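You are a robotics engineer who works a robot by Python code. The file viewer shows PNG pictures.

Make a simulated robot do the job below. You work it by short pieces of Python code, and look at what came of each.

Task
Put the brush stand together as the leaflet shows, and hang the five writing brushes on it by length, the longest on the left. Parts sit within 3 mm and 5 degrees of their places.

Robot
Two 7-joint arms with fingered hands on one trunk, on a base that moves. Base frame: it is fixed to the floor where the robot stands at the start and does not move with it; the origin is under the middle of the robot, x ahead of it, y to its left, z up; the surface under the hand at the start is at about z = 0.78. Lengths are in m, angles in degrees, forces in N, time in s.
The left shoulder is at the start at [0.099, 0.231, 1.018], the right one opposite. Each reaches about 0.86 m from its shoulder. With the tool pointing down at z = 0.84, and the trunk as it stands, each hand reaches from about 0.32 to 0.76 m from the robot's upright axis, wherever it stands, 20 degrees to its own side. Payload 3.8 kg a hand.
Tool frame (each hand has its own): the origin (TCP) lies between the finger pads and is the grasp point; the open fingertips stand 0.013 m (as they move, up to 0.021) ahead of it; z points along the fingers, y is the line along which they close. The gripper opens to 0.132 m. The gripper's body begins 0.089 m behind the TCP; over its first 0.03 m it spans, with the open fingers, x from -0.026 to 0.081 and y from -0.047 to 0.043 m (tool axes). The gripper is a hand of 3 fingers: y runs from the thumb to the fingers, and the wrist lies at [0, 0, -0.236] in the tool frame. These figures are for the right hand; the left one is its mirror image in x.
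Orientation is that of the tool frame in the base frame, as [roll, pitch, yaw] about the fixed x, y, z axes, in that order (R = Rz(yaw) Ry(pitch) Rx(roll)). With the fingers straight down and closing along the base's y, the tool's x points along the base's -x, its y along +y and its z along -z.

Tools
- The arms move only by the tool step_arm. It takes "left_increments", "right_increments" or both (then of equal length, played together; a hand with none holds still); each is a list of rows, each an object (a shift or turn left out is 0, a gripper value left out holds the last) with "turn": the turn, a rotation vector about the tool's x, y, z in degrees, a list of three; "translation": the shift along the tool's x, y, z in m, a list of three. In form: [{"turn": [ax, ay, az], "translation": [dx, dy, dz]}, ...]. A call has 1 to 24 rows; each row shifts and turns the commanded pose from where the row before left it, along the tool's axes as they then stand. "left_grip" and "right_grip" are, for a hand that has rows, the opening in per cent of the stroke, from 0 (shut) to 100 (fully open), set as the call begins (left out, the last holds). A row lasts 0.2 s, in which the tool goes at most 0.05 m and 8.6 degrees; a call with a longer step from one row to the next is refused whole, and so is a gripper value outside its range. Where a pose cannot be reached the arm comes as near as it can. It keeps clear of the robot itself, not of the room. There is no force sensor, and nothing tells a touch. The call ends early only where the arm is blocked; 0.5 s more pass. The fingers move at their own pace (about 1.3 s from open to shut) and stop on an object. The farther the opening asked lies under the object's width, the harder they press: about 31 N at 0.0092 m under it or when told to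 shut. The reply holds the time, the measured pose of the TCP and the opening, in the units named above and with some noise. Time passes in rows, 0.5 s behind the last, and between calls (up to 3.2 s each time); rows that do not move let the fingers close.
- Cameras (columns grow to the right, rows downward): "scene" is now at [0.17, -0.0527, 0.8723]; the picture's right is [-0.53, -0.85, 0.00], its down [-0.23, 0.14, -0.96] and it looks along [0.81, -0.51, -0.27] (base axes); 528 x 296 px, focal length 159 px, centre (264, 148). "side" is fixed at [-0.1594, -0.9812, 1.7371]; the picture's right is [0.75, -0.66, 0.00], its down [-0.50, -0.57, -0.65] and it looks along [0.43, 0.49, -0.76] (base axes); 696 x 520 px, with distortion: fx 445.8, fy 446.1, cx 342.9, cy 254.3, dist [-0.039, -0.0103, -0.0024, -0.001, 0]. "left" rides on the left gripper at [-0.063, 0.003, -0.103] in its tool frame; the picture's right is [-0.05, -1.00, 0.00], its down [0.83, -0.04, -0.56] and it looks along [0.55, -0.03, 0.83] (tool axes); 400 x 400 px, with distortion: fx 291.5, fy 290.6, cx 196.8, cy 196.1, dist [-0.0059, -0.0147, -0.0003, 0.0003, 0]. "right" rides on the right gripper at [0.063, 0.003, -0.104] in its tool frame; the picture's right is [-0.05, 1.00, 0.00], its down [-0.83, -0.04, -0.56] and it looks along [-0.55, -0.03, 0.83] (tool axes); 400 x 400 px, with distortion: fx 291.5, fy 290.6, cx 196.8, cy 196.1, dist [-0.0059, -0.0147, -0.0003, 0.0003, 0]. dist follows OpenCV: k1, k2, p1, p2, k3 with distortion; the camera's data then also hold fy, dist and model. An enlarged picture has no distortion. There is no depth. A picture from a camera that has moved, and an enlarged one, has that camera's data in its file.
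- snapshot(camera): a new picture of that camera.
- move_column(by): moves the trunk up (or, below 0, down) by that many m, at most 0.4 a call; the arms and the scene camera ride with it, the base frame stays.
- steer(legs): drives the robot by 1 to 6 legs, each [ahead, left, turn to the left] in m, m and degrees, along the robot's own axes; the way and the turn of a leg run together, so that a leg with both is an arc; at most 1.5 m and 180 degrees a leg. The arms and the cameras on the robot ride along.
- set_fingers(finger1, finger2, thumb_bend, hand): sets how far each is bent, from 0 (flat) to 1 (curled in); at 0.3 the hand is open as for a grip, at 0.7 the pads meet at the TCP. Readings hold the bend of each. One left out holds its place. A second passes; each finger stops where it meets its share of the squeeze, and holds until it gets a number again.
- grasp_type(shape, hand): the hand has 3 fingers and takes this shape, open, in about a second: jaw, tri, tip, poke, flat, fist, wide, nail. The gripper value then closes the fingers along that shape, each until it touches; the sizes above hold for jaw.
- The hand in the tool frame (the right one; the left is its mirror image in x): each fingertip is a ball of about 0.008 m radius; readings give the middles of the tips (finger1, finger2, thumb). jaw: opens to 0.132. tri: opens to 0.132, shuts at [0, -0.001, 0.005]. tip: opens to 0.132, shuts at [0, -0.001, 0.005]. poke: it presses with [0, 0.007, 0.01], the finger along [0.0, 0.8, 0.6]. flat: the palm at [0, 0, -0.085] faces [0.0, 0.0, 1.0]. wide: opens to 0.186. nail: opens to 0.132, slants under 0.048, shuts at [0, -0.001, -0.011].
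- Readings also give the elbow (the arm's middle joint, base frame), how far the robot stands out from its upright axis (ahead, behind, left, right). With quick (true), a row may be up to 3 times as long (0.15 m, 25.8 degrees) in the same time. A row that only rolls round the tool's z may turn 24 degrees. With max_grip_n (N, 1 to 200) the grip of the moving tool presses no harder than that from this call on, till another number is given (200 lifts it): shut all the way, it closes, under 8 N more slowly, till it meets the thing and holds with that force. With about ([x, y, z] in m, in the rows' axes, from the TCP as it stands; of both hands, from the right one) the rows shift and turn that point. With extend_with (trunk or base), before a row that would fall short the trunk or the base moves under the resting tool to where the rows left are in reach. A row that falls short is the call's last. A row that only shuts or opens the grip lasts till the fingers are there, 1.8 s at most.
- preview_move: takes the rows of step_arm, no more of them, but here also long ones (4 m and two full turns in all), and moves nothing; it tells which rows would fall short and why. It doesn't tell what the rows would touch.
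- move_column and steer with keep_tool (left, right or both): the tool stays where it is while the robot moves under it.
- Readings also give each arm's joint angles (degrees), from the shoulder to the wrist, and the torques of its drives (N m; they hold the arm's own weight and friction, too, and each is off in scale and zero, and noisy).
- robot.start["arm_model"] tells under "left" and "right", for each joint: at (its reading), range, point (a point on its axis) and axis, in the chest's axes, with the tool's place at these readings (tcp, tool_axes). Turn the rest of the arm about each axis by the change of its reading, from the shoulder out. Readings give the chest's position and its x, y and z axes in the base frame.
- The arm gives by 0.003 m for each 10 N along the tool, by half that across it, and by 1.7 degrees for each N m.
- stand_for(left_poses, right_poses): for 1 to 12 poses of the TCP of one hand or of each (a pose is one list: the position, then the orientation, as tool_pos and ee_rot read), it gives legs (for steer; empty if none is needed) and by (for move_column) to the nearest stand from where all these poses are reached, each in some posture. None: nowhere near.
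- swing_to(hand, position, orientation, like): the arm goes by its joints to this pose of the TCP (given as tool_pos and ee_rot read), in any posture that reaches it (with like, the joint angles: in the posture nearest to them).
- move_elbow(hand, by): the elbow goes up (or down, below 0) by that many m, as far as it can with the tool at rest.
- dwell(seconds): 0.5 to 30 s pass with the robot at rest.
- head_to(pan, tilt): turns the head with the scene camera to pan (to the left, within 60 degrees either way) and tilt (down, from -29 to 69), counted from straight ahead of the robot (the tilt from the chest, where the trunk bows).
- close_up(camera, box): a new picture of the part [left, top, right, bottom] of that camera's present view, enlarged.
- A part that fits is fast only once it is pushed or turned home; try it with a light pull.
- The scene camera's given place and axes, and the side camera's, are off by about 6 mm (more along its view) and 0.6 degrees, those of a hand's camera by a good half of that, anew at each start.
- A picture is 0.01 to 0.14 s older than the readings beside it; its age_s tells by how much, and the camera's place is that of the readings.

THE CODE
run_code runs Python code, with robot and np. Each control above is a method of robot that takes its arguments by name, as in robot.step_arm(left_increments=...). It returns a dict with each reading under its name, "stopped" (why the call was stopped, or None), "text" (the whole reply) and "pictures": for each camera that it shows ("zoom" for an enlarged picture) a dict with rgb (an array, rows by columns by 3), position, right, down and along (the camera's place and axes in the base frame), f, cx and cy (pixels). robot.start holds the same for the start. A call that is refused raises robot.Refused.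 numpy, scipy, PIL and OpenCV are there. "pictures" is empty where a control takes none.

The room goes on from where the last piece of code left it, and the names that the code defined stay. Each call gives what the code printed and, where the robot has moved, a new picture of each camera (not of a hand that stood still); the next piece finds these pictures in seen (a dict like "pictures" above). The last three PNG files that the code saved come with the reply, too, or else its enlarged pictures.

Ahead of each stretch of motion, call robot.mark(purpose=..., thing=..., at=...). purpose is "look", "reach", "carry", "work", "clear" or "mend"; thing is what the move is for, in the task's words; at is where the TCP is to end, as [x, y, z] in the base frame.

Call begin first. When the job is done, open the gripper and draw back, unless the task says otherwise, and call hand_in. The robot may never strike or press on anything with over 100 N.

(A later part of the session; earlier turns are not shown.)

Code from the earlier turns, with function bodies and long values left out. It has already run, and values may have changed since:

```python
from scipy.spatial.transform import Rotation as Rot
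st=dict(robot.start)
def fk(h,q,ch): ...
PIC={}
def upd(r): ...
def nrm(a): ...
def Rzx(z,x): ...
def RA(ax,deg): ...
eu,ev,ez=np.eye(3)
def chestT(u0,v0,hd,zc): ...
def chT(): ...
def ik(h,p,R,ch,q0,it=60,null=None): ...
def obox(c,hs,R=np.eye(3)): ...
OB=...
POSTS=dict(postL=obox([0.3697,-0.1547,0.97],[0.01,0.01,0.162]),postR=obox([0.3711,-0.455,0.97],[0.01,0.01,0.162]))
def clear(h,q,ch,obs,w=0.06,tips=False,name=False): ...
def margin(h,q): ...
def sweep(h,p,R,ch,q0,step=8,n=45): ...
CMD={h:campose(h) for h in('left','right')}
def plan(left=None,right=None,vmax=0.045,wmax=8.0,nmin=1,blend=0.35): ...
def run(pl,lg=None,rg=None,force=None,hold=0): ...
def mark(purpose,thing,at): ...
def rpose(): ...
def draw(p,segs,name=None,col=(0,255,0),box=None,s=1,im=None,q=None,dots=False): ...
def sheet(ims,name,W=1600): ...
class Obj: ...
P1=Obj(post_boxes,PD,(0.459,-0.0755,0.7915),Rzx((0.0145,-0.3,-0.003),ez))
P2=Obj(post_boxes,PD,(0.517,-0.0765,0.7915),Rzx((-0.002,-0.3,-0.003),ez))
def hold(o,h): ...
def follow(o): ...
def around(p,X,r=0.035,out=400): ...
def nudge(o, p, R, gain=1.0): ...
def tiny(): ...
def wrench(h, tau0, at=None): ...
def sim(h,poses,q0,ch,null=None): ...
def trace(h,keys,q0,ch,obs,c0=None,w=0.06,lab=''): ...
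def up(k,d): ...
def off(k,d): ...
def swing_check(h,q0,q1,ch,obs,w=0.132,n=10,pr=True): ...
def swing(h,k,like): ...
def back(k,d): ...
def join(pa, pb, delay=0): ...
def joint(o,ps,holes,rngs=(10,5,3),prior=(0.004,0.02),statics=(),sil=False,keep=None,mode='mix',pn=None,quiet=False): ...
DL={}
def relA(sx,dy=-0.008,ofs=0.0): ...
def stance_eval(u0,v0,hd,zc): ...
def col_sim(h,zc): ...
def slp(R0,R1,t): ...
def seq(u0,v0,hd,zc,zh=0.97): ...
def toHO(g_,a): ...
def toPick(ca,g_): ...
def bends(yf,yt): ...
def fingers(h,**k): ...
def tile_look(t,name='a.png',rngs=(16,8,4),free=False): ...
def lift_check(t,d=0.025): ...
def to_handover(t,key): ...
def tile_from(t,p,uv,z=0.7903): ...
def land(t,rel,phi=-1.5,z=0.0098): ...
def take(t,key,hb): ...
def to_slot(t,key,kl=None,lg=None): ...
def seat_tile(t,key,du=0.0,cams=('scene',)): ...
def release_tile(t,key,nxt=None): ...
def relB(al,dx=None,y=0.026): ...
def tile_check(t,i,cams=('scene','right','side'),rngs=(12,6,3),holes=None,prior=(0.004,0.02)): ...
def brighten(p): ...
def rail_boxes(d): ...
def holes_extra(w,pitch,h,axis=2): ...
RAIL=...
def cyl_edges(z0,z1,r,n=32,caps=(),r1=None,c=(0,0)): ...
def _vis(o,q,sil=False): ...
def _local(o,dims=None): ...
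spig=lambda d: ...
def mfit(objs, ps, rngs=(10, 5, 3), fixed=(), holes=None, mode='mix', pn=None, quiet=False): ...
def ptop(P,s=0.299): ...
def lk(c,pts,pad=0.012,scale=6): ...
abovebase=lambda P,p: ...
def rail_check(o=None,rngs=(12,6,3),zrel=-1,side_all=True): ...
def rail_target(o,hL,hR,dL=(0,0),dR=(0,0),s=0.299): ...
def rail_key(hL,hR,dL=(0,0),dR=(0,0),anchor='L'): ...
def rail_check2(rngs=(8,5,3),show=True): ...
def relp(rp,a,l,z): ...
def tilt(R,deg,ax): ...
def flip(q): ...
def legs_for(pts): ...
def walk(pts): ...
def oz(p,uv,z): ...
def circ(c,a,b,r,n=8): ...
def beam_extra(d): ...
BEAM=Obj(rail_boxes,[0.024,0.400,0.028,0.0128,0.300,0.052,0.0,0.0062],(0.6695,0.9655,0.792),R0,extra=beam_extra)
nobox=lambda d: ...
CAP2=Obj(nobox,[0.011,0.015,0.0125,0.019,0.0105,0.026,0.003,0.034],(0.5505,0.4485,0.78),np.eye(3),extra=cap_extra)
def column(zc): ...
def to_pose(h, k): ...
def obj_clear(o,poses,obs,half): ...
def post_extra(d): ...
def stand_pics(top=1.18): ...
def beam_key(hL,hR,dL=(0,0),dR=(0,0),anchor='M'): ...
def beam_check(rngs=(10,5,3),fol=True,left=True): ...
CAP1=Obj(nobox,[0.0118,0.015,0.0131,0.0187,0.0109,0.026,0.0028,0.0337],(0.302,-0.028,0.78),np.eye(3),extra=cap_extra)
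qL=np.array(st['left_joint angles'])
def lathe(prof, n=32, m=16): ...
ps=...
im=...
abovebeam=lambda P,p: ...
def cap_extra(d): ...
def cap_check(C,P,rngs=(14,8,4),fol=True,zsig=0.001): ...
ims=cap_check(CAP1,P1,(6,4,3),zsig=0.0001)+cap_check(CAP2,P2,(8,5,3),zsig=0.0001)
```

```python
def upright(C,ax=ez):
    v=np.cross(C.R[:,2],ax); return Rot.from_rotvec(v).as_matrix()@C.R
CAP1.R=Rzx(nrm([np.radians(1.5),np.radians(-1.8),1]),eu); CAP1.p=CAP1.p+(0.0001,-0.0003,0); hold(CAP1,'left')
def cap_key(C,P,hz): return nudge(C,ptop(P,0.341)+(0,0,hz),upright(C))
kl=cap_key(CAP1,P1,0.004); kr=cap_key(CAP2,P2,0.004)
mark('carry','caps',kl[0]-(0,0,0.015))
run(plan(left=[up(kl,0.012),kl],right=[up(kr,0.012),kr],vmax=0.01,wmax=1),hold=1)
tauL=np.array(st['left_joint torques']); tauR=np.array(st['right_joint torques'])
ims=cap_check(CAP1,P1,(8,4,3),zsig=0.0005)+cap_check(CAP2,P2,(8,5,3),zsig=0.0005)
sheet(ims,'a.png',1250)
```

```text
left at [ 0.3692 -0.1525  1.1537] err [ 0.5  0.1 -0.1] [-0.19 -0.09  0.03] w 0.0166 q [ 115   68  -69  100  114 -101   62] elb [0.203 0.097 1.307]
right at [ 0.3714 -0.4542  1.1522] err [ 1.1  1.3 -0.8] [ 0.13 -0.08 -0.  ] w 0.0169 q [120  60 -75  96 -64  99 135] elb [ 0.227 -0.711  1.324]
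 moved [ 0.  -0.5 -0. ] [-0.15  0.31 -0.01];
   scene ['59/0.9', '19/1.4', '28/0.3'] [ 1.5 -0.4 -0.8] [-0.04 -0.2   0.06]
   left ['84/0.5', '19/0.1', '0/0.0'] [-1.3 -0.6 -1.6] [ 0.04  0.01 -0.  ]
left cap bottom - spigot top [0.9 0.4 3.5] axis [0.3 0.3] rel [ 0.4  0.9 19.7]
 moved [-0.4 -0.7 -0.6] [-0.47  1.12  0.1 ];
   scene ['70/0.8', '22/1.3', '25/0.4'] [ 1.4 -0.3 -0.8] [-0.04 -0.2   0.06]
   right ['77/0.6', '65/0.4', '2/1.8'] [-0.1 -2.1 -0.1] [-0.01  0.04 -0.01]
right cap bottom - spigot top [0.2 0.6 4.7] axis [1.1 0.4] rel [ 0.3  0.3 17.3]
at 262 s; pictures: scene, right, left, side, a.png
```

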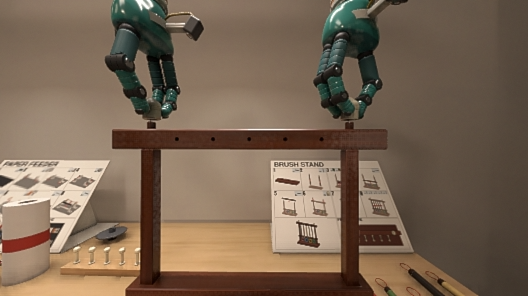

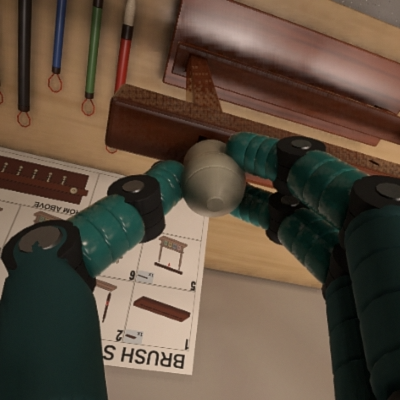

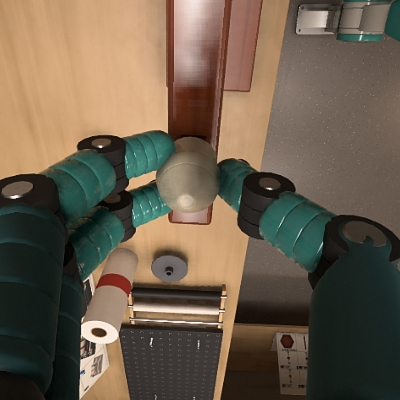

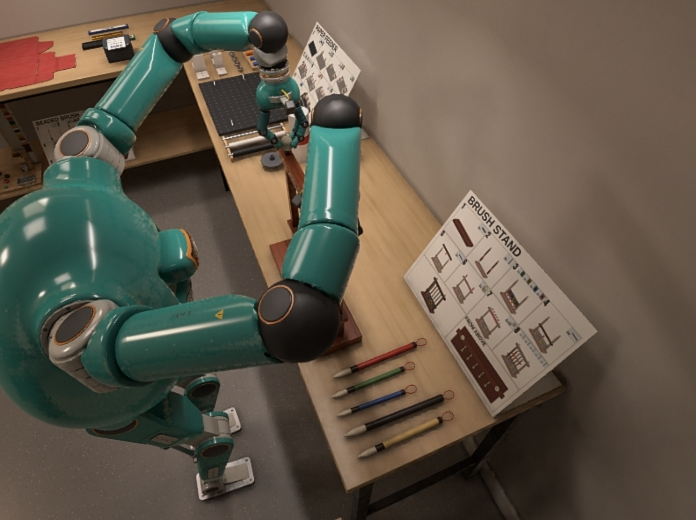

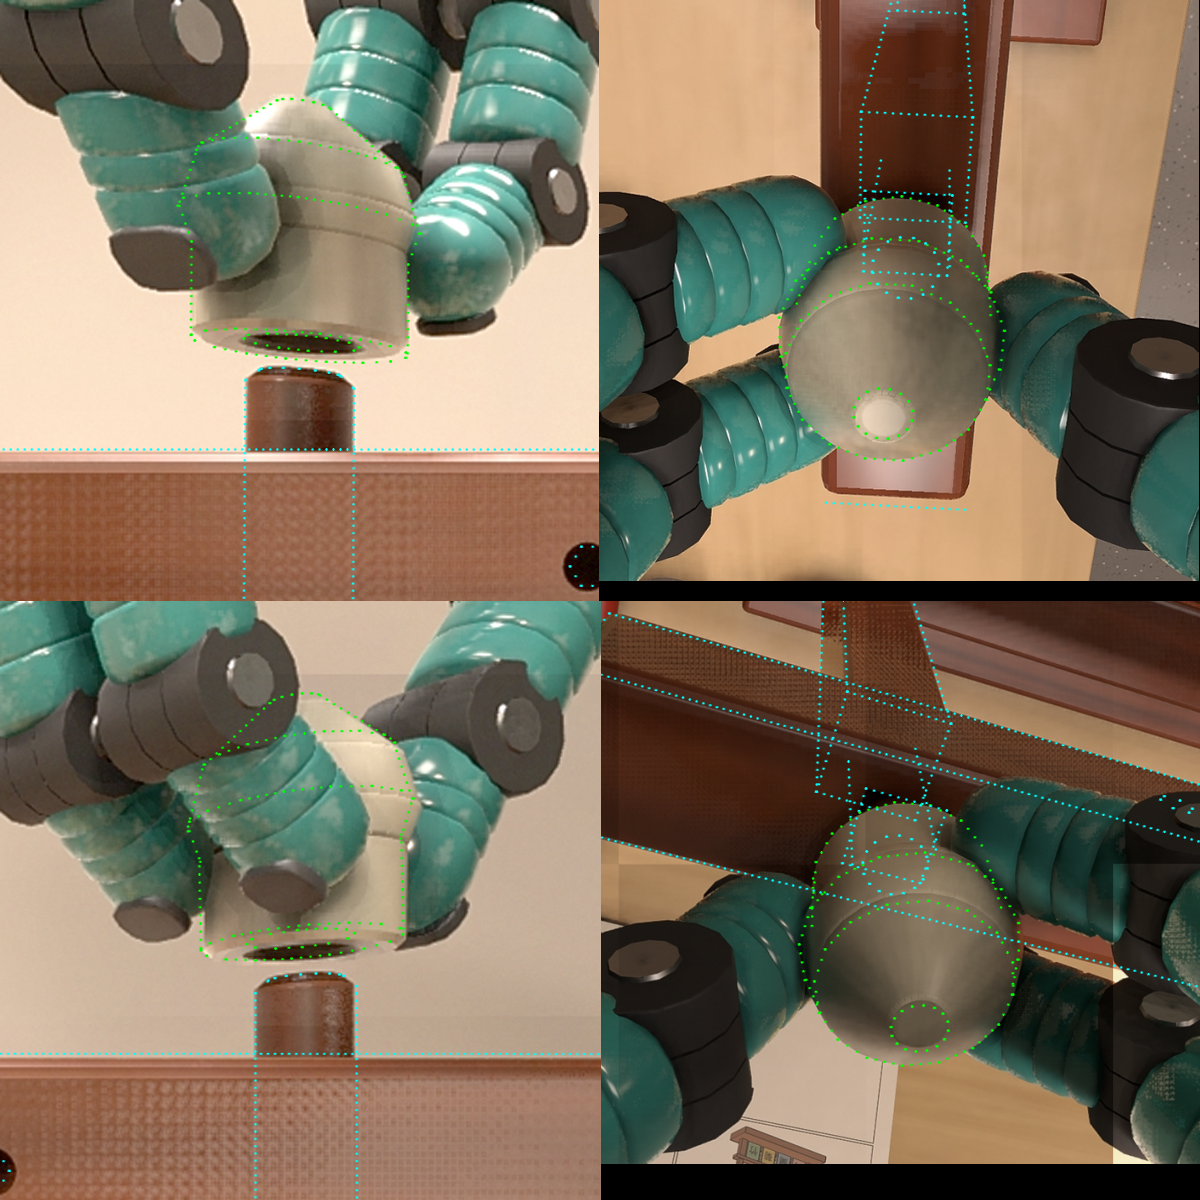

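```python
kl=off(CMD['left'],(-0.0006,-0.0003,-0.010)); kr=off(CMD['right'],(-0.0001,-0.0005,-0.011))
run(plan(left=[kl],right=[kr],vmax=0.003))
wl,wr=wrench('left',tauL),wrench('right',tauR); print(wl,wr)
if max(abs(wl[0]).max(),abs(wr[0]).max())<5:
    run(plan(left=[up(kl,-0.0075)],right=[up(kr,-0.0075)],vmax=0.003),hold=1)
    print(wrench('left',tauL),wrench('right',tauR))
ims=cap_check(CAP1,P1,(8,4,3),zsig=0.002)+cap_check(CAP2,P2,(8,5,3),zsig=0.002)
sheet(ims,'a.png',1250)
```

```text
left at [ 0.3682 -0.1534  1.1438] err [ 0.1 -0.5 -0. ] [-0.37 -0.14  0.05] w 0.0166 q [ 114   68  -69  101  113 -100   62] elb [0.205 0.098 1.304]
right at [ 0.3713 -0.4555  1.1413] err [ 1.2  0.5 -0.7] [ 0.06 -0.13 -0.04] w 0.017 q [119  61 -76  97 -64  98 135] elb [ 0.225 -0.718  1.318]
(array([0.4, 0.2, 0.4]), array([-0.14,  0.02, -0.04])) (array([0.6, 1.3, 0.6]), array([-0.15,  0.12,  0.  ]))
left at [ 0.3666 -0.1527  1.1392] err [-1.4  0.2  2.9] [-0.26 -0.14 -0.  ] w 0.0169 q [113  68 -69 102 113 -99  62] elb [0.206 0.101 1.298]
right at [ 0.3702 -0.456   1.1367] err [0.1 0.  2.2] [ 0.23 -0.21  0.01] w 0.0171 q [119  61 -76  98 -65  97 136] elb [ 0.225 -0.718  1.319]
(array([-0.4, -0.4,  3.5]), array([-0.14, -0.2 ,  0.02])) (array([-0.8,  1.2,  6.8]), array([-0.08, -0.18, -0.  ]))
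 moved [-0.1 -0.4  0.1] [ 0.54 -0.09  0.15];
   scene ['46/0.7', '17/1.4', '3/2.1'] [ 1.4 -0.3 -0.8] [-0.04 -0.2   0.06]
   left ['79/0.5', '13/0.9', '0/0.0'] [-1.3 -1.8 -0.7] [ 0.05  0.01 -0.  ]
left cap bottom - spigot top [ -1.7  -0.2 -10.9] axis [ 0.2 -0.2] rel [-0.   0.8 19.6]
 moved [ 0.6 -0.1 -0.6] [-0.52 -0.64  0.01];
   scene ['40/0.7', '19/1.8', '3/0.2'] [ 1.4 -0.2 -0.8] [-0.04 -0.2   0.06]
   right ['79/0.5', '29/0.7', '0/0.0'] [ 1.  -2.1 -2.2] [-0.01  0.03 -0.01]
right cap bottom - spigot top [ -0.4  -1.2 -11.5] axis [0.3 0.9] rel [-0.2  0.  17.9]
at 265 s; pictures: scene, right, left, side, a.png
```

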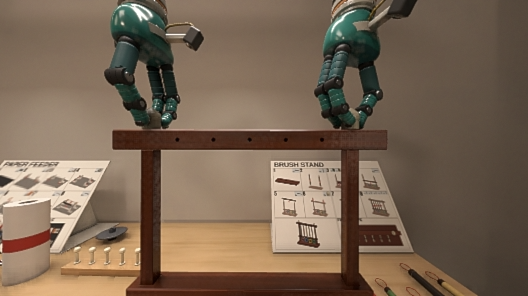

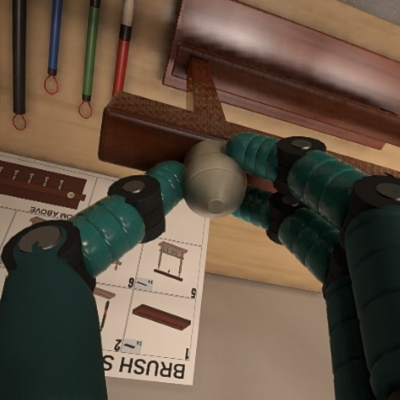

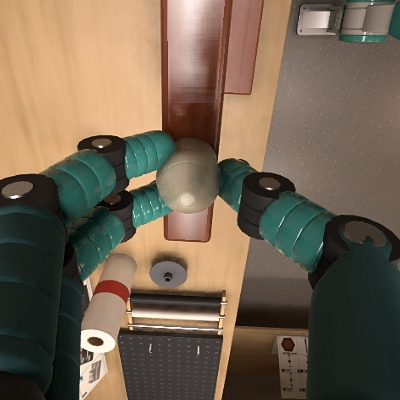

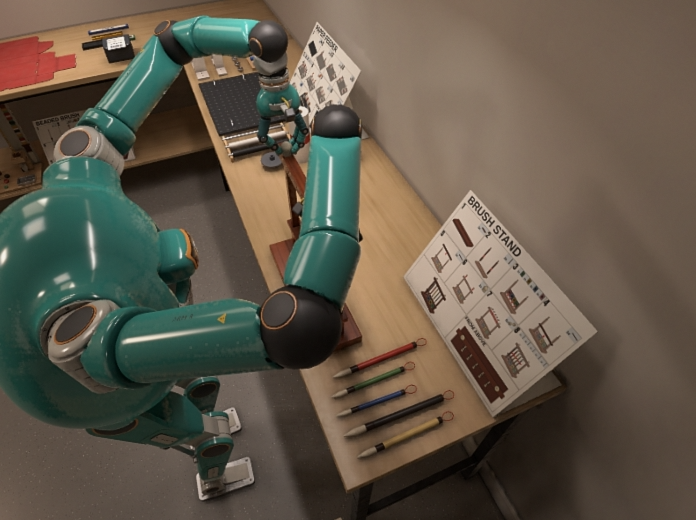

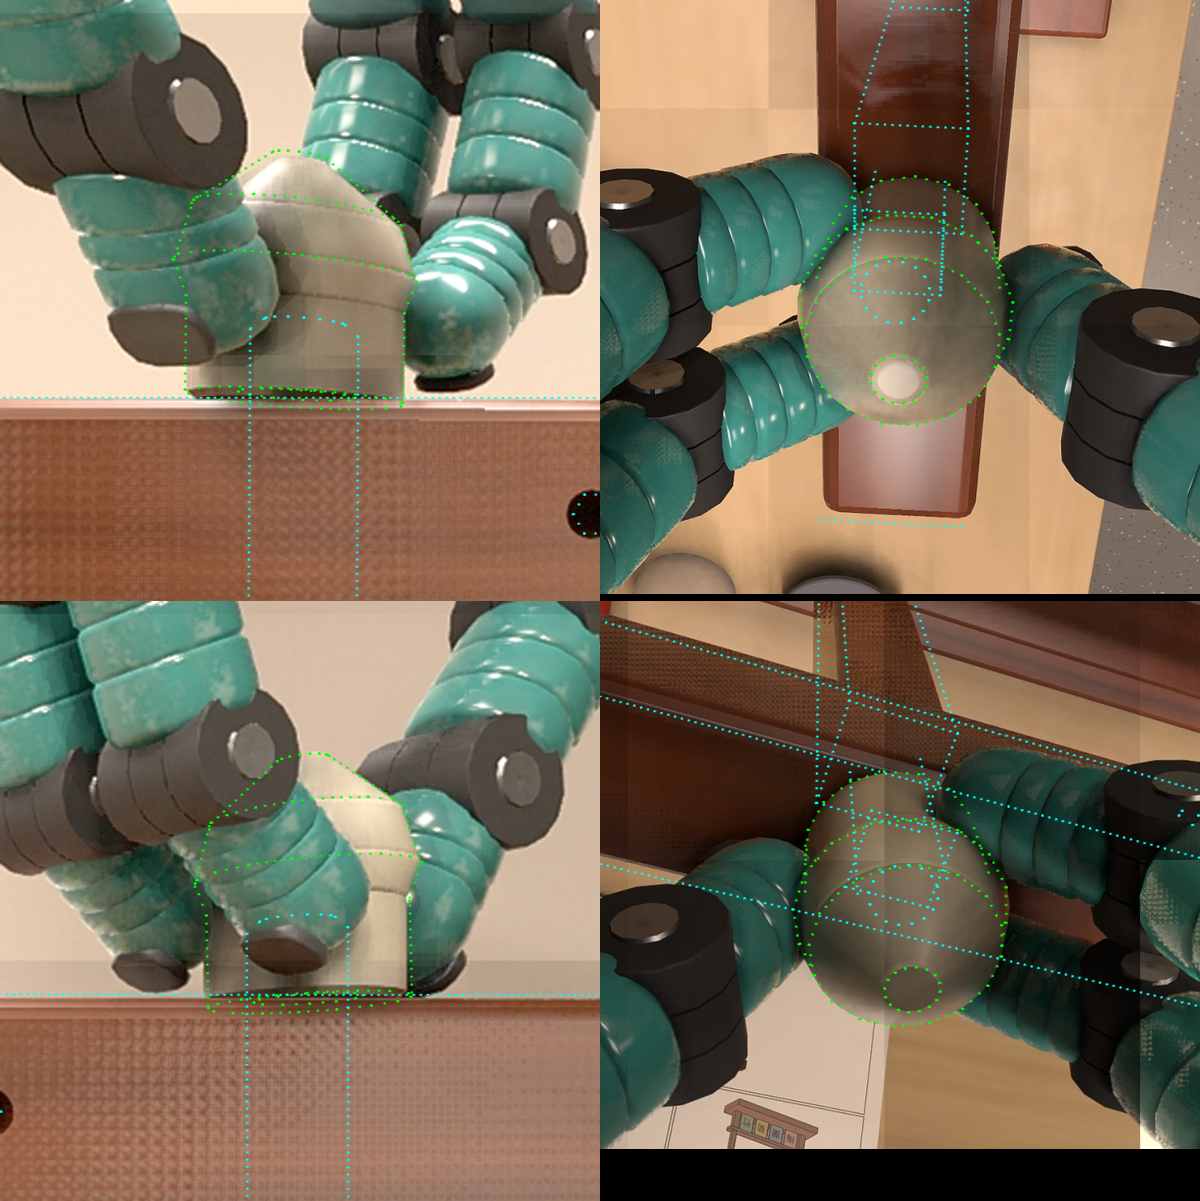

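```python
mark('work','caps',CMD['left'][0])
run(plan(left=[off(CMD['left'],(0.0008,0,-0.003))],right=[off(CMD['right'],(0.0003,0.0005,-0.002))],vmax=0.003),hold=1)
print(wrench('left',tauL),wrench('right',tauR))
ims=[]
for P in(P1,P2):
    X=ptop(P,0.341); a=lk('scene',[X+(0,0.03,0.03),X+(0,-0.03,-0.05)],0.005); ims.append(draw(brighten(a),[],**around(a,X-(0,0,0.012),0.035,600)))
sheet(ims,'a.png',1250)
```

```text
left at [ 0.3699 -0.1533  1.1372] err [ 1.1 -0.3  4. ] [-0.31 -0.19  0.06] w 0.0175 q [113  68 -69 102 112 -99  62] elb [0.201 0.099 1.3  ]
right at [ 0.3716 -0.4543  1.1349] err [1.2 1.2 2.5] [ 0.37 -0.29 -0.09] w 0.0177 q [119  61 -76  98 -65  97 136] elb [ 0.225 -0.715  1.317]
(array([ 0. ,  1. , 10.2]), array([-0.23, -0.11, -0.  ])) (array([-0.6,  0.9, 11. ]), array([-0.15, -0.13, -0.03]))
at 265 s; pictures: scene, side, a.png
```

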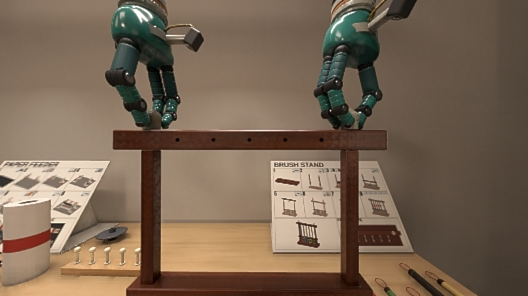

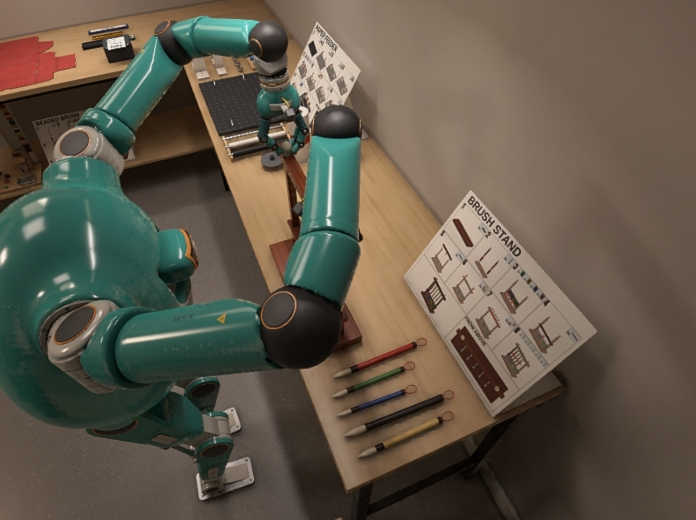

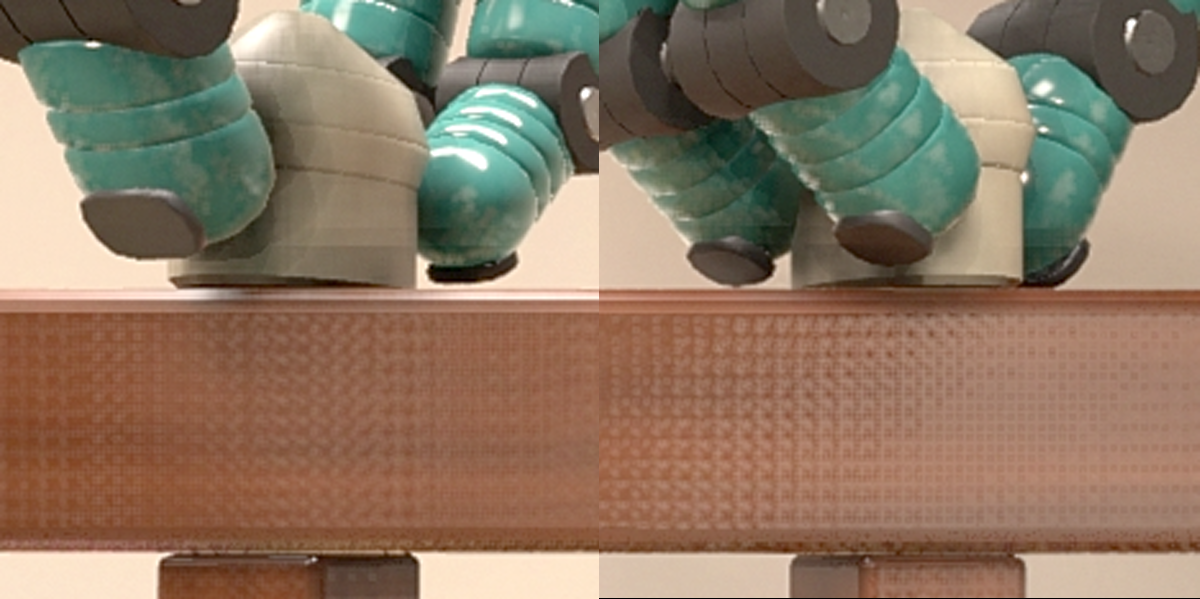

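```python
PEGS=np.array([(0.5358,0.156),(0.5352,0.116),(0.5342,0.0765),(0.5332,0.0366),(0.5327,-0.003)])
pp=lk('scene',[(0.53,0.18,0.78),(0.53,-0.03,0.78),(0.53,0.18,0.85),(0.53,-0.03,0.85)],0.005)
def peg_extra(d):
    rt,lt,rc,hc,rs,zh,rh,ht=d   # origin: underside of the collar; z toward the head
    return lathe([(rc,0),(rc,hc)])+cyl_edges(hc,zh,rs)+lathe([(rh,zh),(rh,ht-0.001),(rh-0.001,ht)])
PG=[Obj(nobox,[0.00275,0.014,0.0055,0.002,0.003,0.031,0.0062,0.038],(u,v,0.798),np.eye(3),extra=peg_extra) for u,v in PEGS]
im=draw(pp,[],s=2.5)
for o in PG[1:4:2]: im=o.show(pp,im,s=2.5)
q=PIC['leafX']; im2=draw(q,[],box=[545,225,580,265],s=12); im3=draw(q,[],box=[500,445,640,525],s=6)
sheet([im,im2,im3],'a.png',1500)
```

```text
at 265 s; pictures: a.png
```

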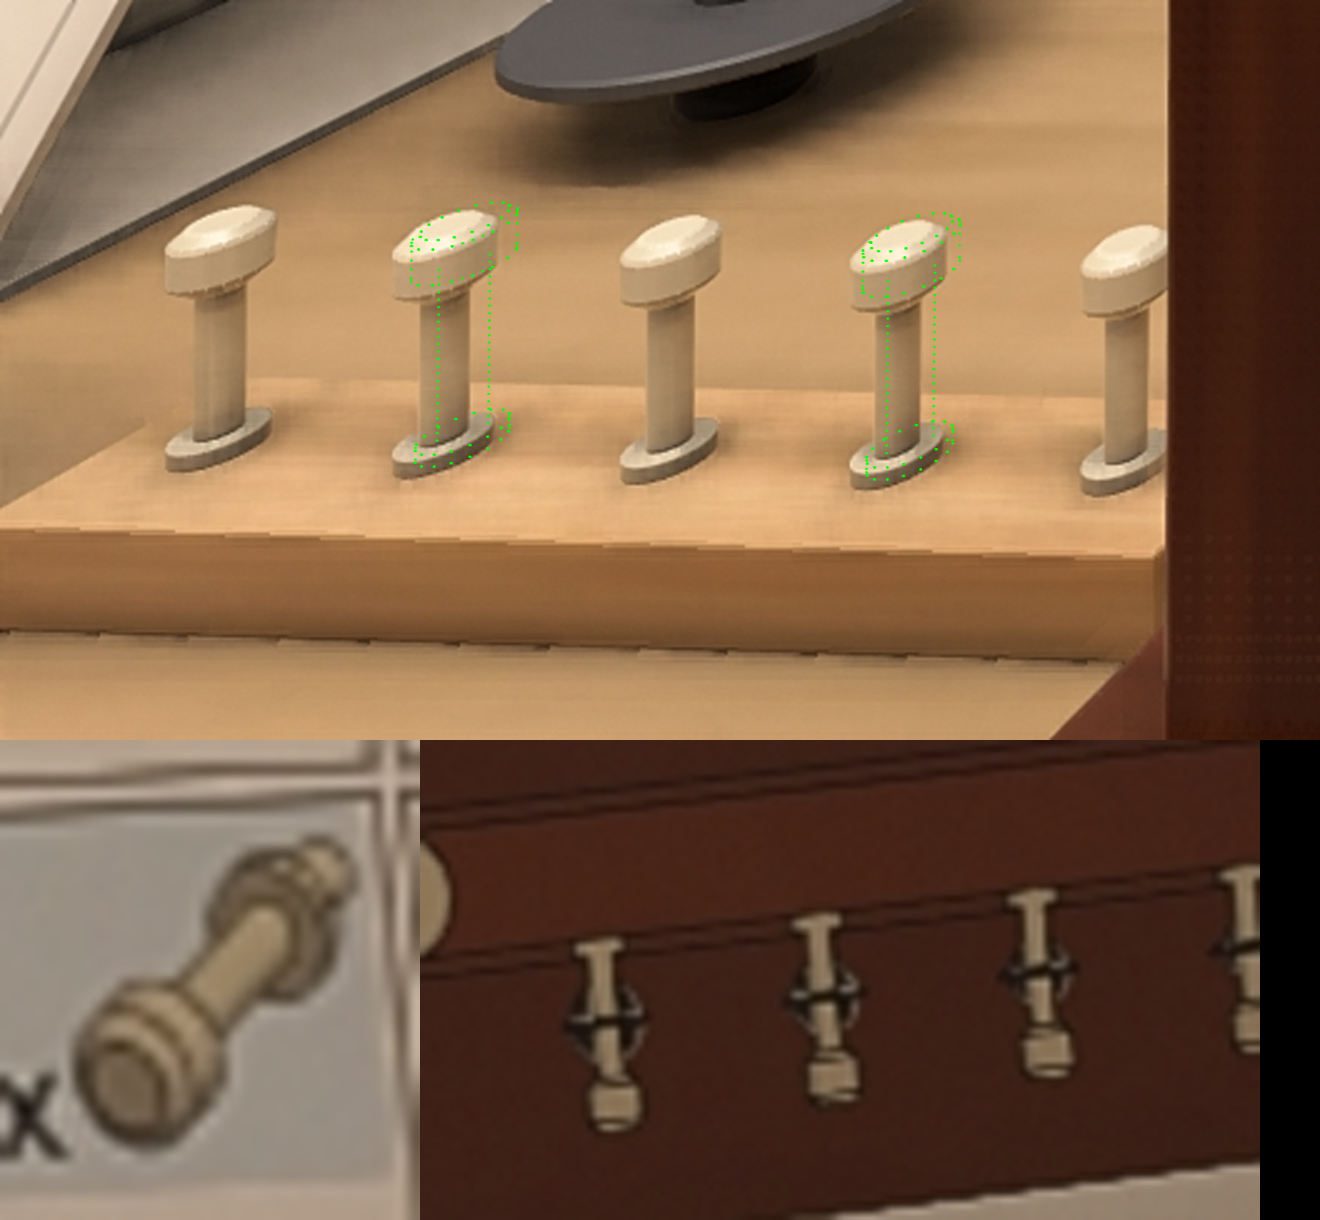

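```python
OB['caps']=obox((0.370,-0.304,1.135),(0.013,0.163,0.017)); OBS={**OB,**POSTS}
HOLES=[np.array([0.3585,-0.3037+0.052*i,1.1036]) for i in(2,1,0,-1,-2)]
OBp={k:v for k,v in OBS.items() if k!='pegs'}
def peg_cycle(h,rp3,zc,q0,xpick,xplace,pairs,verbose=False):
    ch3=chestT(*rp3,zc); res=[]; q=np.array(q0,float); c0=None
    for ip,ih in pairs:
        kp=(np.r_[PEGS[ip],0.837],Rzx(-ez,xpick)); ki=(HOLES[ih]-(0.0385,0,0),Rzx(eu,xplace))
        km=(np.array([0.30,-0.02,1.0]),RA(ev,-45)@kp[1]) if (xpick==xplace).all() else (np.array([0.30,-0.02,1.0]),slp(kp[1],ki[1],0.5))
        if c0 is None: q,e=ik(h,*up(kp,0.06),ch3,q); c0=up(kp,0.06); keys=[kp]
        else: keys=[back(c0,0.04),km,up(kp,0.06),kp]
        for ks in(keys,[up(kp,0.06),km,back(ki,0.05),ki]):
            old=CMD[h]; CMD[h]=c0; pl=plan(**{h:ks}); CMD[h]=old; Q,e=sim(h,pl[h],q,ch3)
            em=max(np.linalg.norm(fk(h,x,ch3)[0]-p[0]) for x,p in zip(Q,pl[h]))
            res.append((min(margin(h,x) for x in Q),min(clear(h,x,ch3,OBp,0.02,name=True) for x in Q[::2]),em,np.abs(np.diff(np.vstack([q,Q]),axis=0)).max())); q=Q[-1]; c0=ks[-1]
            if verbose: print('   ',ip,ih,q.round().astype(int),fk(h,q,ch3)[2][3].round(2),'m %d'%res[-1][0],'%d %s'%(res[-1][1][0]*1000,res[-1][1][1]),'err %.1f jump %d'%(em*1000,res[-1][3]))
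    return res
for rp3 in((-0.12,0.29,0),(-0.04,0.30,-25)):
  for nm,q0 in(('now',[110,70,-75,70,-80,90,47]),('flip',[110,70,-75,70,100,-90,-133])):
    print(rp3,nm); peg_cycle('right',rp3,1.02,q0,-ev,-ev,[(4,4),(0,0)],True)
tiny()
```

```text
(-0.12, 0.29, 0) now
    4 4 [115  62 -75  62 -85  93  26] [ 0.25 -0.11  1.06] m 19 -3 stand_beam err 0.0 jump 3
    4 4 [  44  145  -82   89   87   65 -127] [-0.04 -0.17  1.24] m 0 -5 stand_beam err 65.4 jump 148
    0 0 [-61 147 102  73 -86  80  52] [ 0.2  -0.13  1.08] m 0 7 stand_beam err 149.8 jump 143
    0 0 [ -10   62   77  134 -112   41   24] [-0.15 -0.25  0.92] m 0 5 stand_beam err 147.7 jump 18
(-0.12, 0.29, 0) flip
    4 4 [ 115   62  -75   62   95  -93 -154] [ 0.25 -0.11  1.06] m 17 -3 stand_beam err 0.0 jump 3
    4 4 [  84  144  -91   90   58   43 -118] [-0.12 -0.21  1.18] m 0 -5 stand_beam err 89.9 jump 63
    0 0 [-61 147 102  73 -86  80  52] [ 0.2  -0.13  1.08] m 0 7 stand_beam err 149.8 jump 84
    0 0 [ -10   62   77  134 -112   41   24] [-0.15 -0.25  0.92] m 0 5 stand_beam err 147.7 jump 18
(-0.04, 0.3, -25) now
    4 4 [123  30 -76  49 -86  93  21] [ 0.24 -0.08  1.05] m 19 14 stand_beam err 0.0 jump 3
    4 4 [ 170  121 -134   88   -8   27  -76] [-0.17 -0.25  1.07] m 0 1 stand_beam err 0.1 jump 24
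    0 0 [124  11 -65  42 -97  98  32] [0.27 0.02 1.04] m 1 25 roll err 0.1 jump 21
    0 0 [  36   67   35  132 -113   50   20] [-0.12 -0.25  0.89] m 0 26 roll err 2.1 jump 41
(-0.04, 0.3, -25) flip
    4 4 [ 123   30  -76   49   94  -93 -159] [ 0.24 -0.08  1.05] m 11 14 stand_beam err 0.0 jump 3
    4 4 [  91  118  -69   89   31   29 -102] [-0.16 -0.24  1.12] m 0 1 stand_beam err 34.4 jump 78
    0 0 [-40 147  82  88 -78  64  63] [ 0.06 -0.2   1.14] m 0 -42 stand_beam err 299.2 jump 65
    0 0 [ -10   92   58  130 -130   19   52] [-0.2  -0.25  1.04] m 0 -50 stand_beam err 296.8 jump 10
at 265 s; pictures: z.png
```

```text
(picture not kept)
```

```python
import time
def best(h,k,ch3,q0,obs):
    q,e=ik(h,*k,ch3,q0)
    if e>1e-3: return (-1,None,None)
    br=sweep(h,*k,ch3,q,step=12,n=14); sc=[min(margin(h,x),clear(h,x,ch3,obs,0.02)*500) for x in br]; i=int(np.argmax(sc)); return (sc[i],br[i],fk(h,br[i],ch3)[2][3])
t=time.time(); out=[]
for zc in(1.02,1.10):
 for hd in(-15,0,15,30):
  for su in(-0.08,-0.05):
   for sv in(0.10,0.04,-0.02):
    ch0=chestT(0,0,hd,zc); S=fk('left',qL,ch0)[2][1]; rp3=(su-S[0],sv-S[1],hd); ch3=chestT(*rp3,zc)
    r=[best('left',(np.r_[PEGS[i],0.86],Rzx(-ez,ev)),ch3,[117,54,-83,40,98,-86,32],OBp) for i in(0,4)]+[best('left',(HOLES[i]-(0.065,0,0),Rzx(eu,ev)),ch3,[150,45,-95,130,25,-100,100],OBp) for i in(0,4)]
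    out.append((min(x[0] for x in r),np.round(rp3,2),zc,r))
out.sort(key=lambda x:-x[0]); print(time.time()-t)
for o in out[:5]:
    print(round(o[0],1),o[1],o[2]); 
    for x in o[3]: print('    ',round(x[0],1),None if x[1] is None else (x[1].round().astype(int),x[2].round(2)))
tiny()
```

```text
13.091561317443848
10.8 [ -0.21  -0.11 -15.  ] 1.1
     13.8 (array([ 90,  46, -15,  24,  39, -99,   3]), array([0.24, 0.15, 1.07]))
     17.0 (array([106,  37, -84,  19, 101, -87,  19]), array([0.24, 0.07, 1.11]))
     10.8 (array([ 159,   23, -122,  127,   55, -103,  151]), array([ 0.11, -0.03,  1.35]))
     17.1 (array([ 148,   -1, -111,   76,   53,  -98,  124]), array([ 0.08, -0.15,  1.25]))
9.3 [ -0.18  -0.11 -15.  ] 1.1
     13.8 (array([ 83,  59, -40,  49,  70, -98,  19]), array([0.25, 0.22, 1.06]))
     37.1 (array([ 111,   50, -102,   47,  114,  -78,   32]), array([0.27, 0.13, 1.15]))
     9.3 (array([ 161,   21, -119,  129,   59, -106,  153]), array([ 0.12, -0.05,  1.35]))
     14.7 (array([ 155,   -5, -114,   78,   62,  -96,  129]), array([ 0.08, -0.16,  1.27]))
3.5 [ -0.18  -0.17 -15.  ] 1.1
     13.8 (array([ 98,  69, -84,  44, 104, -83,  11]), array([0.24, 0.19, 1.12]))
     38.0 (array([ 110,   57, -102,   51,  114,  -77,   29]), array([0.26, 0.11, 1.15]))
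     3.5 (array([ 162,   27, -123,  141,   56, -107,  159]), array([ 0.13, -0.07,  1.36]))
     13.4 (array([ 157,    4, -114,   95,   61, -101,  137]), array([ 0.1 , -0.19,  1.3 ]))
2.4 [-0.15 -0.13  0.  ] 1.1
     13.8 (array([ 96,  31, -16,  24,  36, -99,   2]), array([0.24, 0.15, 1.07]))
     16.7 (array([110,  22, -84,  19, 100, -87,  19]), array([0.24, 0.07, 1.11]))
     2.4 (array([ 163,   14, -111,  127,   54, -103,  151]), array([ 0.11, -0.04,  1.35]))
     11.6 (array([ 152,  -11,  -98,   76,   48, -101,  122]), array([ 0.1 , -0.14,  1.24]))
0.4 [-0.15 -0.13  0.  ] 1.02
     13.8 (array([115,  53, -65,  47,  86, -99,  19]), array([0.25, 0.22, 1.05]))
     31.1 (array([ 137,   37, -116,   45,  129,  -81,   28]), array([0.26, 0.12, 1.12]))
     0.4 (array([ 167,   27,  -94,  128,   53, -115,  131]), array([0.16, 0.03, 1.27]))
     7.3 (array([ 163,   -5,  -87,   78,   44, -108,  110]), array([ 0.13, -0.13,  1.18]))
at 265 s; pictures: z.png
```

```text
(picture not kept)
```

```python
ch=chT(); rp=rpose(); qL=np.array(st['left_joint angles']); qR=np.array(st['right_joint angles'])
cL,cR=CMD['left'],CMD['right']
kl=[up(cL,0.04),(np.array([0.41,-0.06,1.19]),Rzx(-ez,ev)),(np.array([0.49,0.0,1.09]),Rzx(-ez,ev))]
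qa=trace('left',kl,qL,ch,OBS,w=0.036)
pl=plan(left=kl); Q,e=sim('left',pl['left'],qL,ch); print([round(clear('left',q,ch,OBS,0.036,True)*1000) for q in Q])
qm=np.array([100,85,-62,100,-72,50,135.]); km=fk('right',qm,ch)[:2]; print('km',km[0],km[1][:,2])
kr=[up(cR,0.04),(np.array([0.40,-0.52,1.20]),slp(cR[1],km[1],0.35)),km]
qb=trace('right',kr,qR,ch,OBS,w=0.036)
pl=plan(right=kr); Q,e=sim('right',pl['right'],qR,ch); print([round(clear('right',q,ch,OBS,0.036,True)*1000) for q in Q])
for qt in([85,92,-55,105,20,-40,46],[80,95,-50,110,35,-45,30],[75,95,-50,112,50,-50,15]):
    qT=np.array(qt,float); kT=fk('right',qT,ch)[:2]; print('kT',kT[0],kT[1][:,2],'elb',fk('right',qT,ch)[2][3],swing_check('right',qb,qT,ch,OBS,0.036,pr=False))
swing_check('right',qb,qT,ch,OBS,0.036)
tiny()
```

```text
left 8 rows q [ 105   66  -74   68  101 -101   26] elb [0.22 0.1  1.26] min clear 48 caps @0 end 112 margin 5 jump 7 err 0.0
[4, 16, 49, 65, 71, 92, 105, 113]
km [ 0.5145 -0.5295  1.2239] [ 0.6135  0.5482 -0.5685]
 right 10 rows q [103  86 -66 100 -71  49 134] elb [ 0.14 -0.83  1.28] min clear 41 caps @0 end 119 margin 15 jump 8 err 0.0
[-10, 14, 25, 41, 55, 72, 92, 114, 122, 120]
kT [ 0.5883 -0.7181  1.3221] [ 0.9956 -0.0604  0.0721] elb [ 0.101  -0.8544  1.2477] 0.11854940211219386
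kT [ 0.565  -0.7192  1.2745] [ 0.9908 -0.0701 -0.1157] elb [ 0.0835 -0.8616  1.2472] 0.11784794793466172
kT [ 0.5467 -0.7174  1.1735] [ 0.9134 -0.0616 -0.4023] elb [ 0.0811 -0.8645  1.2381] 0.11489152700748806
  0.0 [ 0.51 -0.53  1.22] dir [ 0.61  0.55 -0.57] elb [ 0.14 -0.83  1.28] 119 caps
  0.1 [ 0.51 -0.5   1.25] dir [ 0.58  0.7  -0.42] elb [ 0.13 -0.83  1.27] 114 caps
  0.2 [ 0.5  -0.49  1.28] dir [ 0.58  0.78 -0.24] elb [ 0.13 -0.84  1.27] 117 caps
  0.3 [ 0.51 -0.49  1.31] dir [ 0.61  0.79 -0.06] elb [ 0.12 -0.84  1.26] 125 caps
  0.4 [ 0.52 -0.51  1.34] dir [0.68 0.73 0.08] elb [ 0.12 -0.84  1.26] 136 caps
  0.5 [ 0.54 -0.54  1.35] dir [0.77 0.62 0.17] elb [ 0.11 -0.85  1.25] 149 caps
  0.6 [ 0.55 -0.58  1.35] dir [0.86 0.47 0.19] elb [ 0.11 -0.85  1.25] 161 caps
  0.7 [ 0.57 -0.62  1.32] dir [0.94 0.31 0.13] elb [ 0.1  -0.86  1.24] 169 caps
  0.8 [ 0.57 -0.66  1.28] dir [ 0.99  0.16 -0.  ] elb [ 0.09 -0.86  1.24] 167 stand_beam
  0.9 [ 0.57 -0.69  1.23] dir [ 0.98  0.03 -0.19] elb [ 0.09 -0.86  1.24] 160 stand_beam
  1.0 [ 0.55 -0.72  1.17] dir [ 0.91 -0.06 -0.4 ] elb [ 0.08 -0.86  1.24] 154 stand_beam
at 265 s; pictures: z.png
```

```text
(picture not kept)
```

```python
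mark('clear','caps',kl[0][0])
r=upd(robot.step_arm(left_increments=[{}],right_increments=[{}],left_grip=0.036/0.132*100,right_grip=0.036/0.132*100))
print(st['left_gripper_width'],st['right_gripper_width']); assert min(st['left_gripper_width'],st['right_gripper_width'])>0.032
mark('reach','peg',np.r_[PEGS[4],0.837])
pl=join(plan(left=kl,vmax=0.04),plan(right=kr,vmax=0.04))
r=run(pl)
assert not r.get('stopped')
qT=np.array([75,95,-50,112,50,-50,15.]); kT=fk('right',qT,chT())[:2]
r=swing('right',kT,qT)
ps=[lk('scene',[(0.36,-0.09,1.16),(0.36,-0.52,1.16),(0.35,-0.11,1.07),(0.35,-0.50,1.07)],0.005,scale=6)]
sheet([brighten(ps[0])['rgb']],'a.png',1800)
```

```text
0.0373 0.0383
left at [ 0.4903 -0.0008  1.0912] err [ 0.3 -0.8  1.2] [-0.22 -0.19  0.13] w 0.0373 q [108  67 -78  68 103 -99  26] elb [0.213 0.103 1.27 ]
right at [ 0.5144 -0.5296  1.2239] err [-0.1 -0.2  0. ] [-0.26  0.05  0.19] w 0.0358 q [104  85 -66 100 -70  49 134] elb [ 0.138 -0.827  1.278]
right at [ 0.5467 -0.7185  1.1697] err [-0.5 -0.6  0.4] [-0.19 -0.09  0.1 ] w 0.0357 q [ 76  96 -50 112  50 -50  15] elb [ 0.084 -0.866  1.236]
at 273 s; pictures: scene, right, left, side, a.png
```

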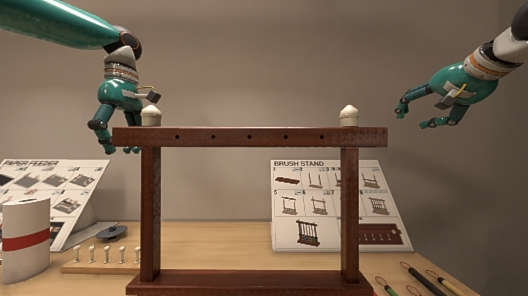

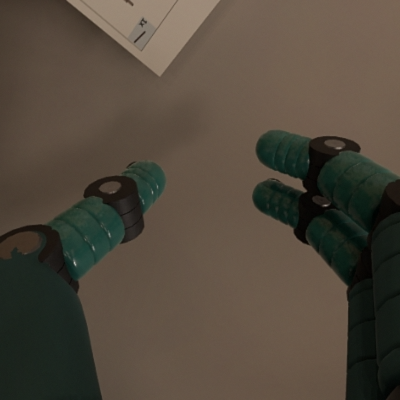

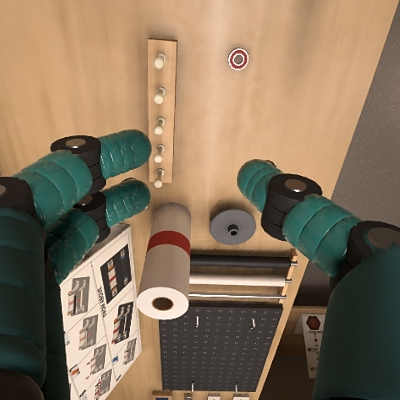

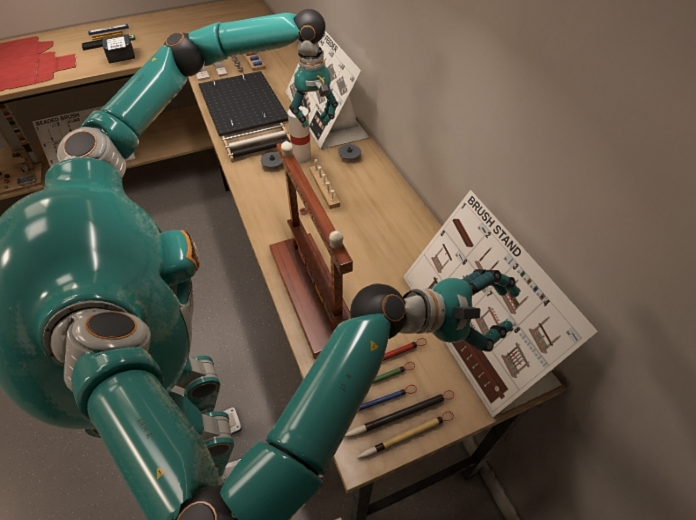

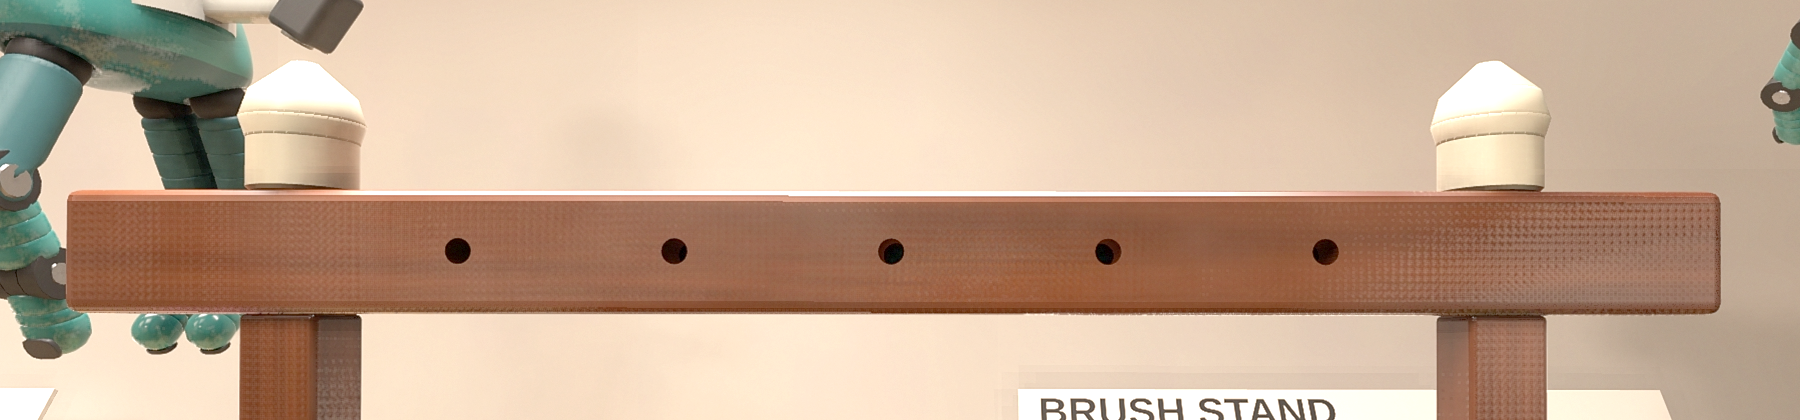

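```python
A=(-0.07,-0.332,0); Bs=(-0.27,-0.332,0); chA=chestT(*A,1.02); chB=chestT(*Bs,1.02); dAB=np.array([Bs[0]-A[0],0,0])
RP=Rzx(-ez,ev); RI=Rzx(eu,ev)
def k_pick(j): return (np.r_[PEGS[j],0.837],RP)
def k_ins(i,gap=0.0): return (HOLES[i]-(0.0385+gap,0,0),RI)
def k_lift(j): return (np.array([0.53,max(PEGS[j][1],0.03),0.895]),RP)
KM=(np.array([0.265,-0.10,0.98]),RA(ez,-12)@RA(ev,-35)@RP)
q,e=ik('left',*up(CMD['left'],-0.145),chA,[95,66,-60,75,90,-105,30]); c0=up(CMD['left'],-0.145); print(q.round(),e)
for j in(4,3,2,1,0):
    print('peg',j)
    q=trace('left',[up(k_pick(j),0.04),k_pick(j)],q,chA,OBp,c0,0.02,' pick')
    q=trace('left',[up(k_pick(j),0.03),k_lift(j)],q,chA,OBp,k_pick(j),0.01,' lift')
    print('  step',min(clear('left',q,chestT(u,A[1],0,1.02),OBS,0.01,True,True) for u in np.linspace(A[0],Bs[0],9)))
    q=trace('left',[KM,k_ins(j,0.045),k_ins(j)],q,chB,OBS,off(k_lift(j),dAB),0.01,' ins')
    if j:
        c0=k_lift(j-1); q=trace('left',[k_ins(j,0.04),KM,off(c0,dAB)],q,chB,OBS,k_ins(j),0.025,' out')
tiny()
```

```text
[ 109.   76.  -50.   84.   94. -112.   35.] 3.4290920889584415e-05
peg 4
 pick left 5 rows q [ 100   70  -54   78   88 -100   31] elb [0.26 0.12 1.02] min clear 95 table @4 end 95 margin 4 jump 3 err 0.0
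 lift left 3 rows q [ 105   73  -53   74   89 -106   25] elb [0.26 0.13 1.05] min clear 114 stand_beam @0 end 134 margin 8 jump 3 err 0.0
  step (np.float64(0.04599969991682421), 'pegs')
 ins left 15 rows q [ 131   31  -75  109   14 -106   91] elb [ 0.14 -0.11  1.1 ] min clear 75 caps @14 end 75 margin 0 jump 12 err 0.1
 out left 15 rows q [ 106   74  -54   73   89 -106   24] elb [0.06 0.13 1.05] min clear 78 postL @9 end 94 margin 1 jump 11 err 0.1
peg 3
 pick left 2 rows q [100  73 -55  75  88 -99  25] elb [0.25 0.13 1.03] min clear 95 table @1 end 95 margin 13 jump 4 err 0.0
 lift left 2 rows q [ 106   74  -54   73   89 -106   24] elb [0.26 0.13 1.05] min clear 131 table @0 end 138 margin 9 jump 4 err 0.0
  step (np.float64(0.045999488140652946), 'pegs')
 ins left 15 rows q [ 128   40  -72  118   13 -106   90] elb [ 0.14 -0.06  1.1 ] min clear 75 caps @14 end 75 margin 0 jump 12 err 0.1
 out left 14 rows q [ 106   76  -55   69   89 -105   18] elb [0.05 0.14 1.06] min clear 81 stand_beam @7 end 123 margin 1 jump 12 err 0.1
peg 2
 pick left 2 rows q [ 99  76 -56  70  89 -98  18] elb [0.24 0.14 1.03] min clear 95 table @1 end 95 margin 14 jump 4 err 0.0
 lift left 2 rows q [ 106   76  -55   69   89 -105   18] elb [0.25 0.14 1.06] min clear 107 roll @0 end 113 margin 10 jump 4 err 0.0
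  step (np.float64(0.045999421160704025), 'pegs')
 ins left 15 rows q [ 123   49  -69  125   12 -105   87] elb [ 0.13 -0.01  1.08] min clear 75 caps @14 end 75 margin 2 jump 13 err 0.0
 out left 15 rows q [ 106   78  -56   63   89 -104   11] elb [0.04 0.14 1.06] min clear 81 stand_beam @7 end 141 margin 3 jump 12 err 0.1
peg 1
 pick left 2 rows q [ 99  77 -57  65  89 -97  11] elb [0.24 0.14 1.04] min clear 65 roll @1 end 65 margin 14 jump 4 err 0.0
 lift left 2 rows q [ 106   78  -56   63   89 -104   11] elb [0.24 0.14 1.06] min clear 69 roll @0 end 78 margin 10 jump 4 err 0.0
  step (np.float64(0.04599932886719097), 'pegs')
 ins left 15 rows q [ 118   58  -64  131   13 -101   85] elb [0.11 0.04 1.07] min clear 75 caps @14 end 75 margin 2 jump 14 err 0.1
 out left 16 rows q [ 106   78  -57   56   88 -104    3] elb [0.04 0.14 1.06] min clear 82 stand_beam @7 end 119 margin 3 jump 12 err 0.1
peg 0
 pick left 2 rows q [100  77 -58  57  89 -97   4] elb [0.24 0.15 1.04] min clear 25 roll @1 end 25 margin 15 jump 4 err 0.0
 lift left 2 rows q [ 106   78  -57   56   88 -104    3] elb [0.24 0.14 1.06] min clear 33 roll @0 end 47 margin 11 jump 4 err 0.0
  step (np.float64(0.045999194601696915), 'pegs')
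 ins left 16 rows q [108  66 -54 136  13 -96  80] elb [0.09 0.09 1.05] min clear 75 caps @15 end 75 margin 0 jump 14 err 0.1
at 273 s; pictures: z.png
```

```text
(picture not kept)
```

```python
Bs=(-0.30,-0.332,0); chB=chestT(*Bs,1.02); dAB=np.array([Bs[0]-A[0],0,0]); q1=np.array([105,73,-53,74,89,-106,25.])
for km,yw,pt in(((0.265,-0.10,0.98),-12,-35),((0.27,-0.12,0.98),-25,-35),((0.27,-0.12,0.96),-25,-30),((0.275,-0.13,1.0),-30,-48)):
    KM=(np.array(km),RA(ez,yw)@RA(ev,pt)@RP); print(km,yw,pt)
    for j in(4,0):
        old=CMD['left']; CMD['left']=off(k_lift(j),dAB); pl=plan(left=[KM,k_ins(j,0.045),k_ins(j)]); CMD['left']=old
        q0,e=ik('left',*off(k_lift(j),dAB),chB,q1); Q,e=sim('left',pl['left'],q0,chB)
        print('  ',j,len(Q),'j4 max %d j6 min %d'%(Q[:,3].max(),Q[:,5].min()),Q[-1].round(),min(clear('left',x,chB,OBS,0.01,True,True) for x in Q[:-2]))
tiny()
```

```text
(0.265, -0.1, 0.98) -12 -35
   4 15 j4 max 128 j6 min -109 [ 129.   31.  -73.  104.   11. -101.   88.] (np.float64(0.06613162108417076), 'caps')
   0 16 j4 max 138 j6 min -103 [108.  66. -55. 130.  12. -90.  80.] (np.float64(0.06630868526863784), 'caps')
(0.27, -0.12, 0.98) -25 -35
   4 16 j4 max 128 j6 min -109 [ 127.   31.  -71.  104.    9. -102.   86.] (np.float64(0.06372807223538593), 'postL')
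   0 17 j4 max 138 j6 min -103 [106.  65. -53. 130.  11. -91.  78.] (np.float64(0.06566330139014992), 'postL')
(0.27, -0.12, 0.96) -25 -30
   4 16 j4 max 127 j6 min -109 [ 127.   31.  -71.  104.    9. -101.   87.] (np.float64(0.06422425540370028), 'postL')
   0 17 j4 max 138 j6 min -103 [107.  65. -53. 130.  12. -91.  78.] (np.float64(0.06531929665278122), 'postL')
(0.275, -0.13, 1.0) -30 -48
   4 16 j4 max 130 j6 min -109 [ 124.   30.  -68.  104.    6. -102.   83.] (np.float64(0.059474573207412916), 'postL')
   0 16 j4 max 138 j6 min -102 [105.  64. -50. 130.  11. -91.  76.] (np.float64(0.06199326596116463), 'postL')
at 273 s; pictures: z.png
```

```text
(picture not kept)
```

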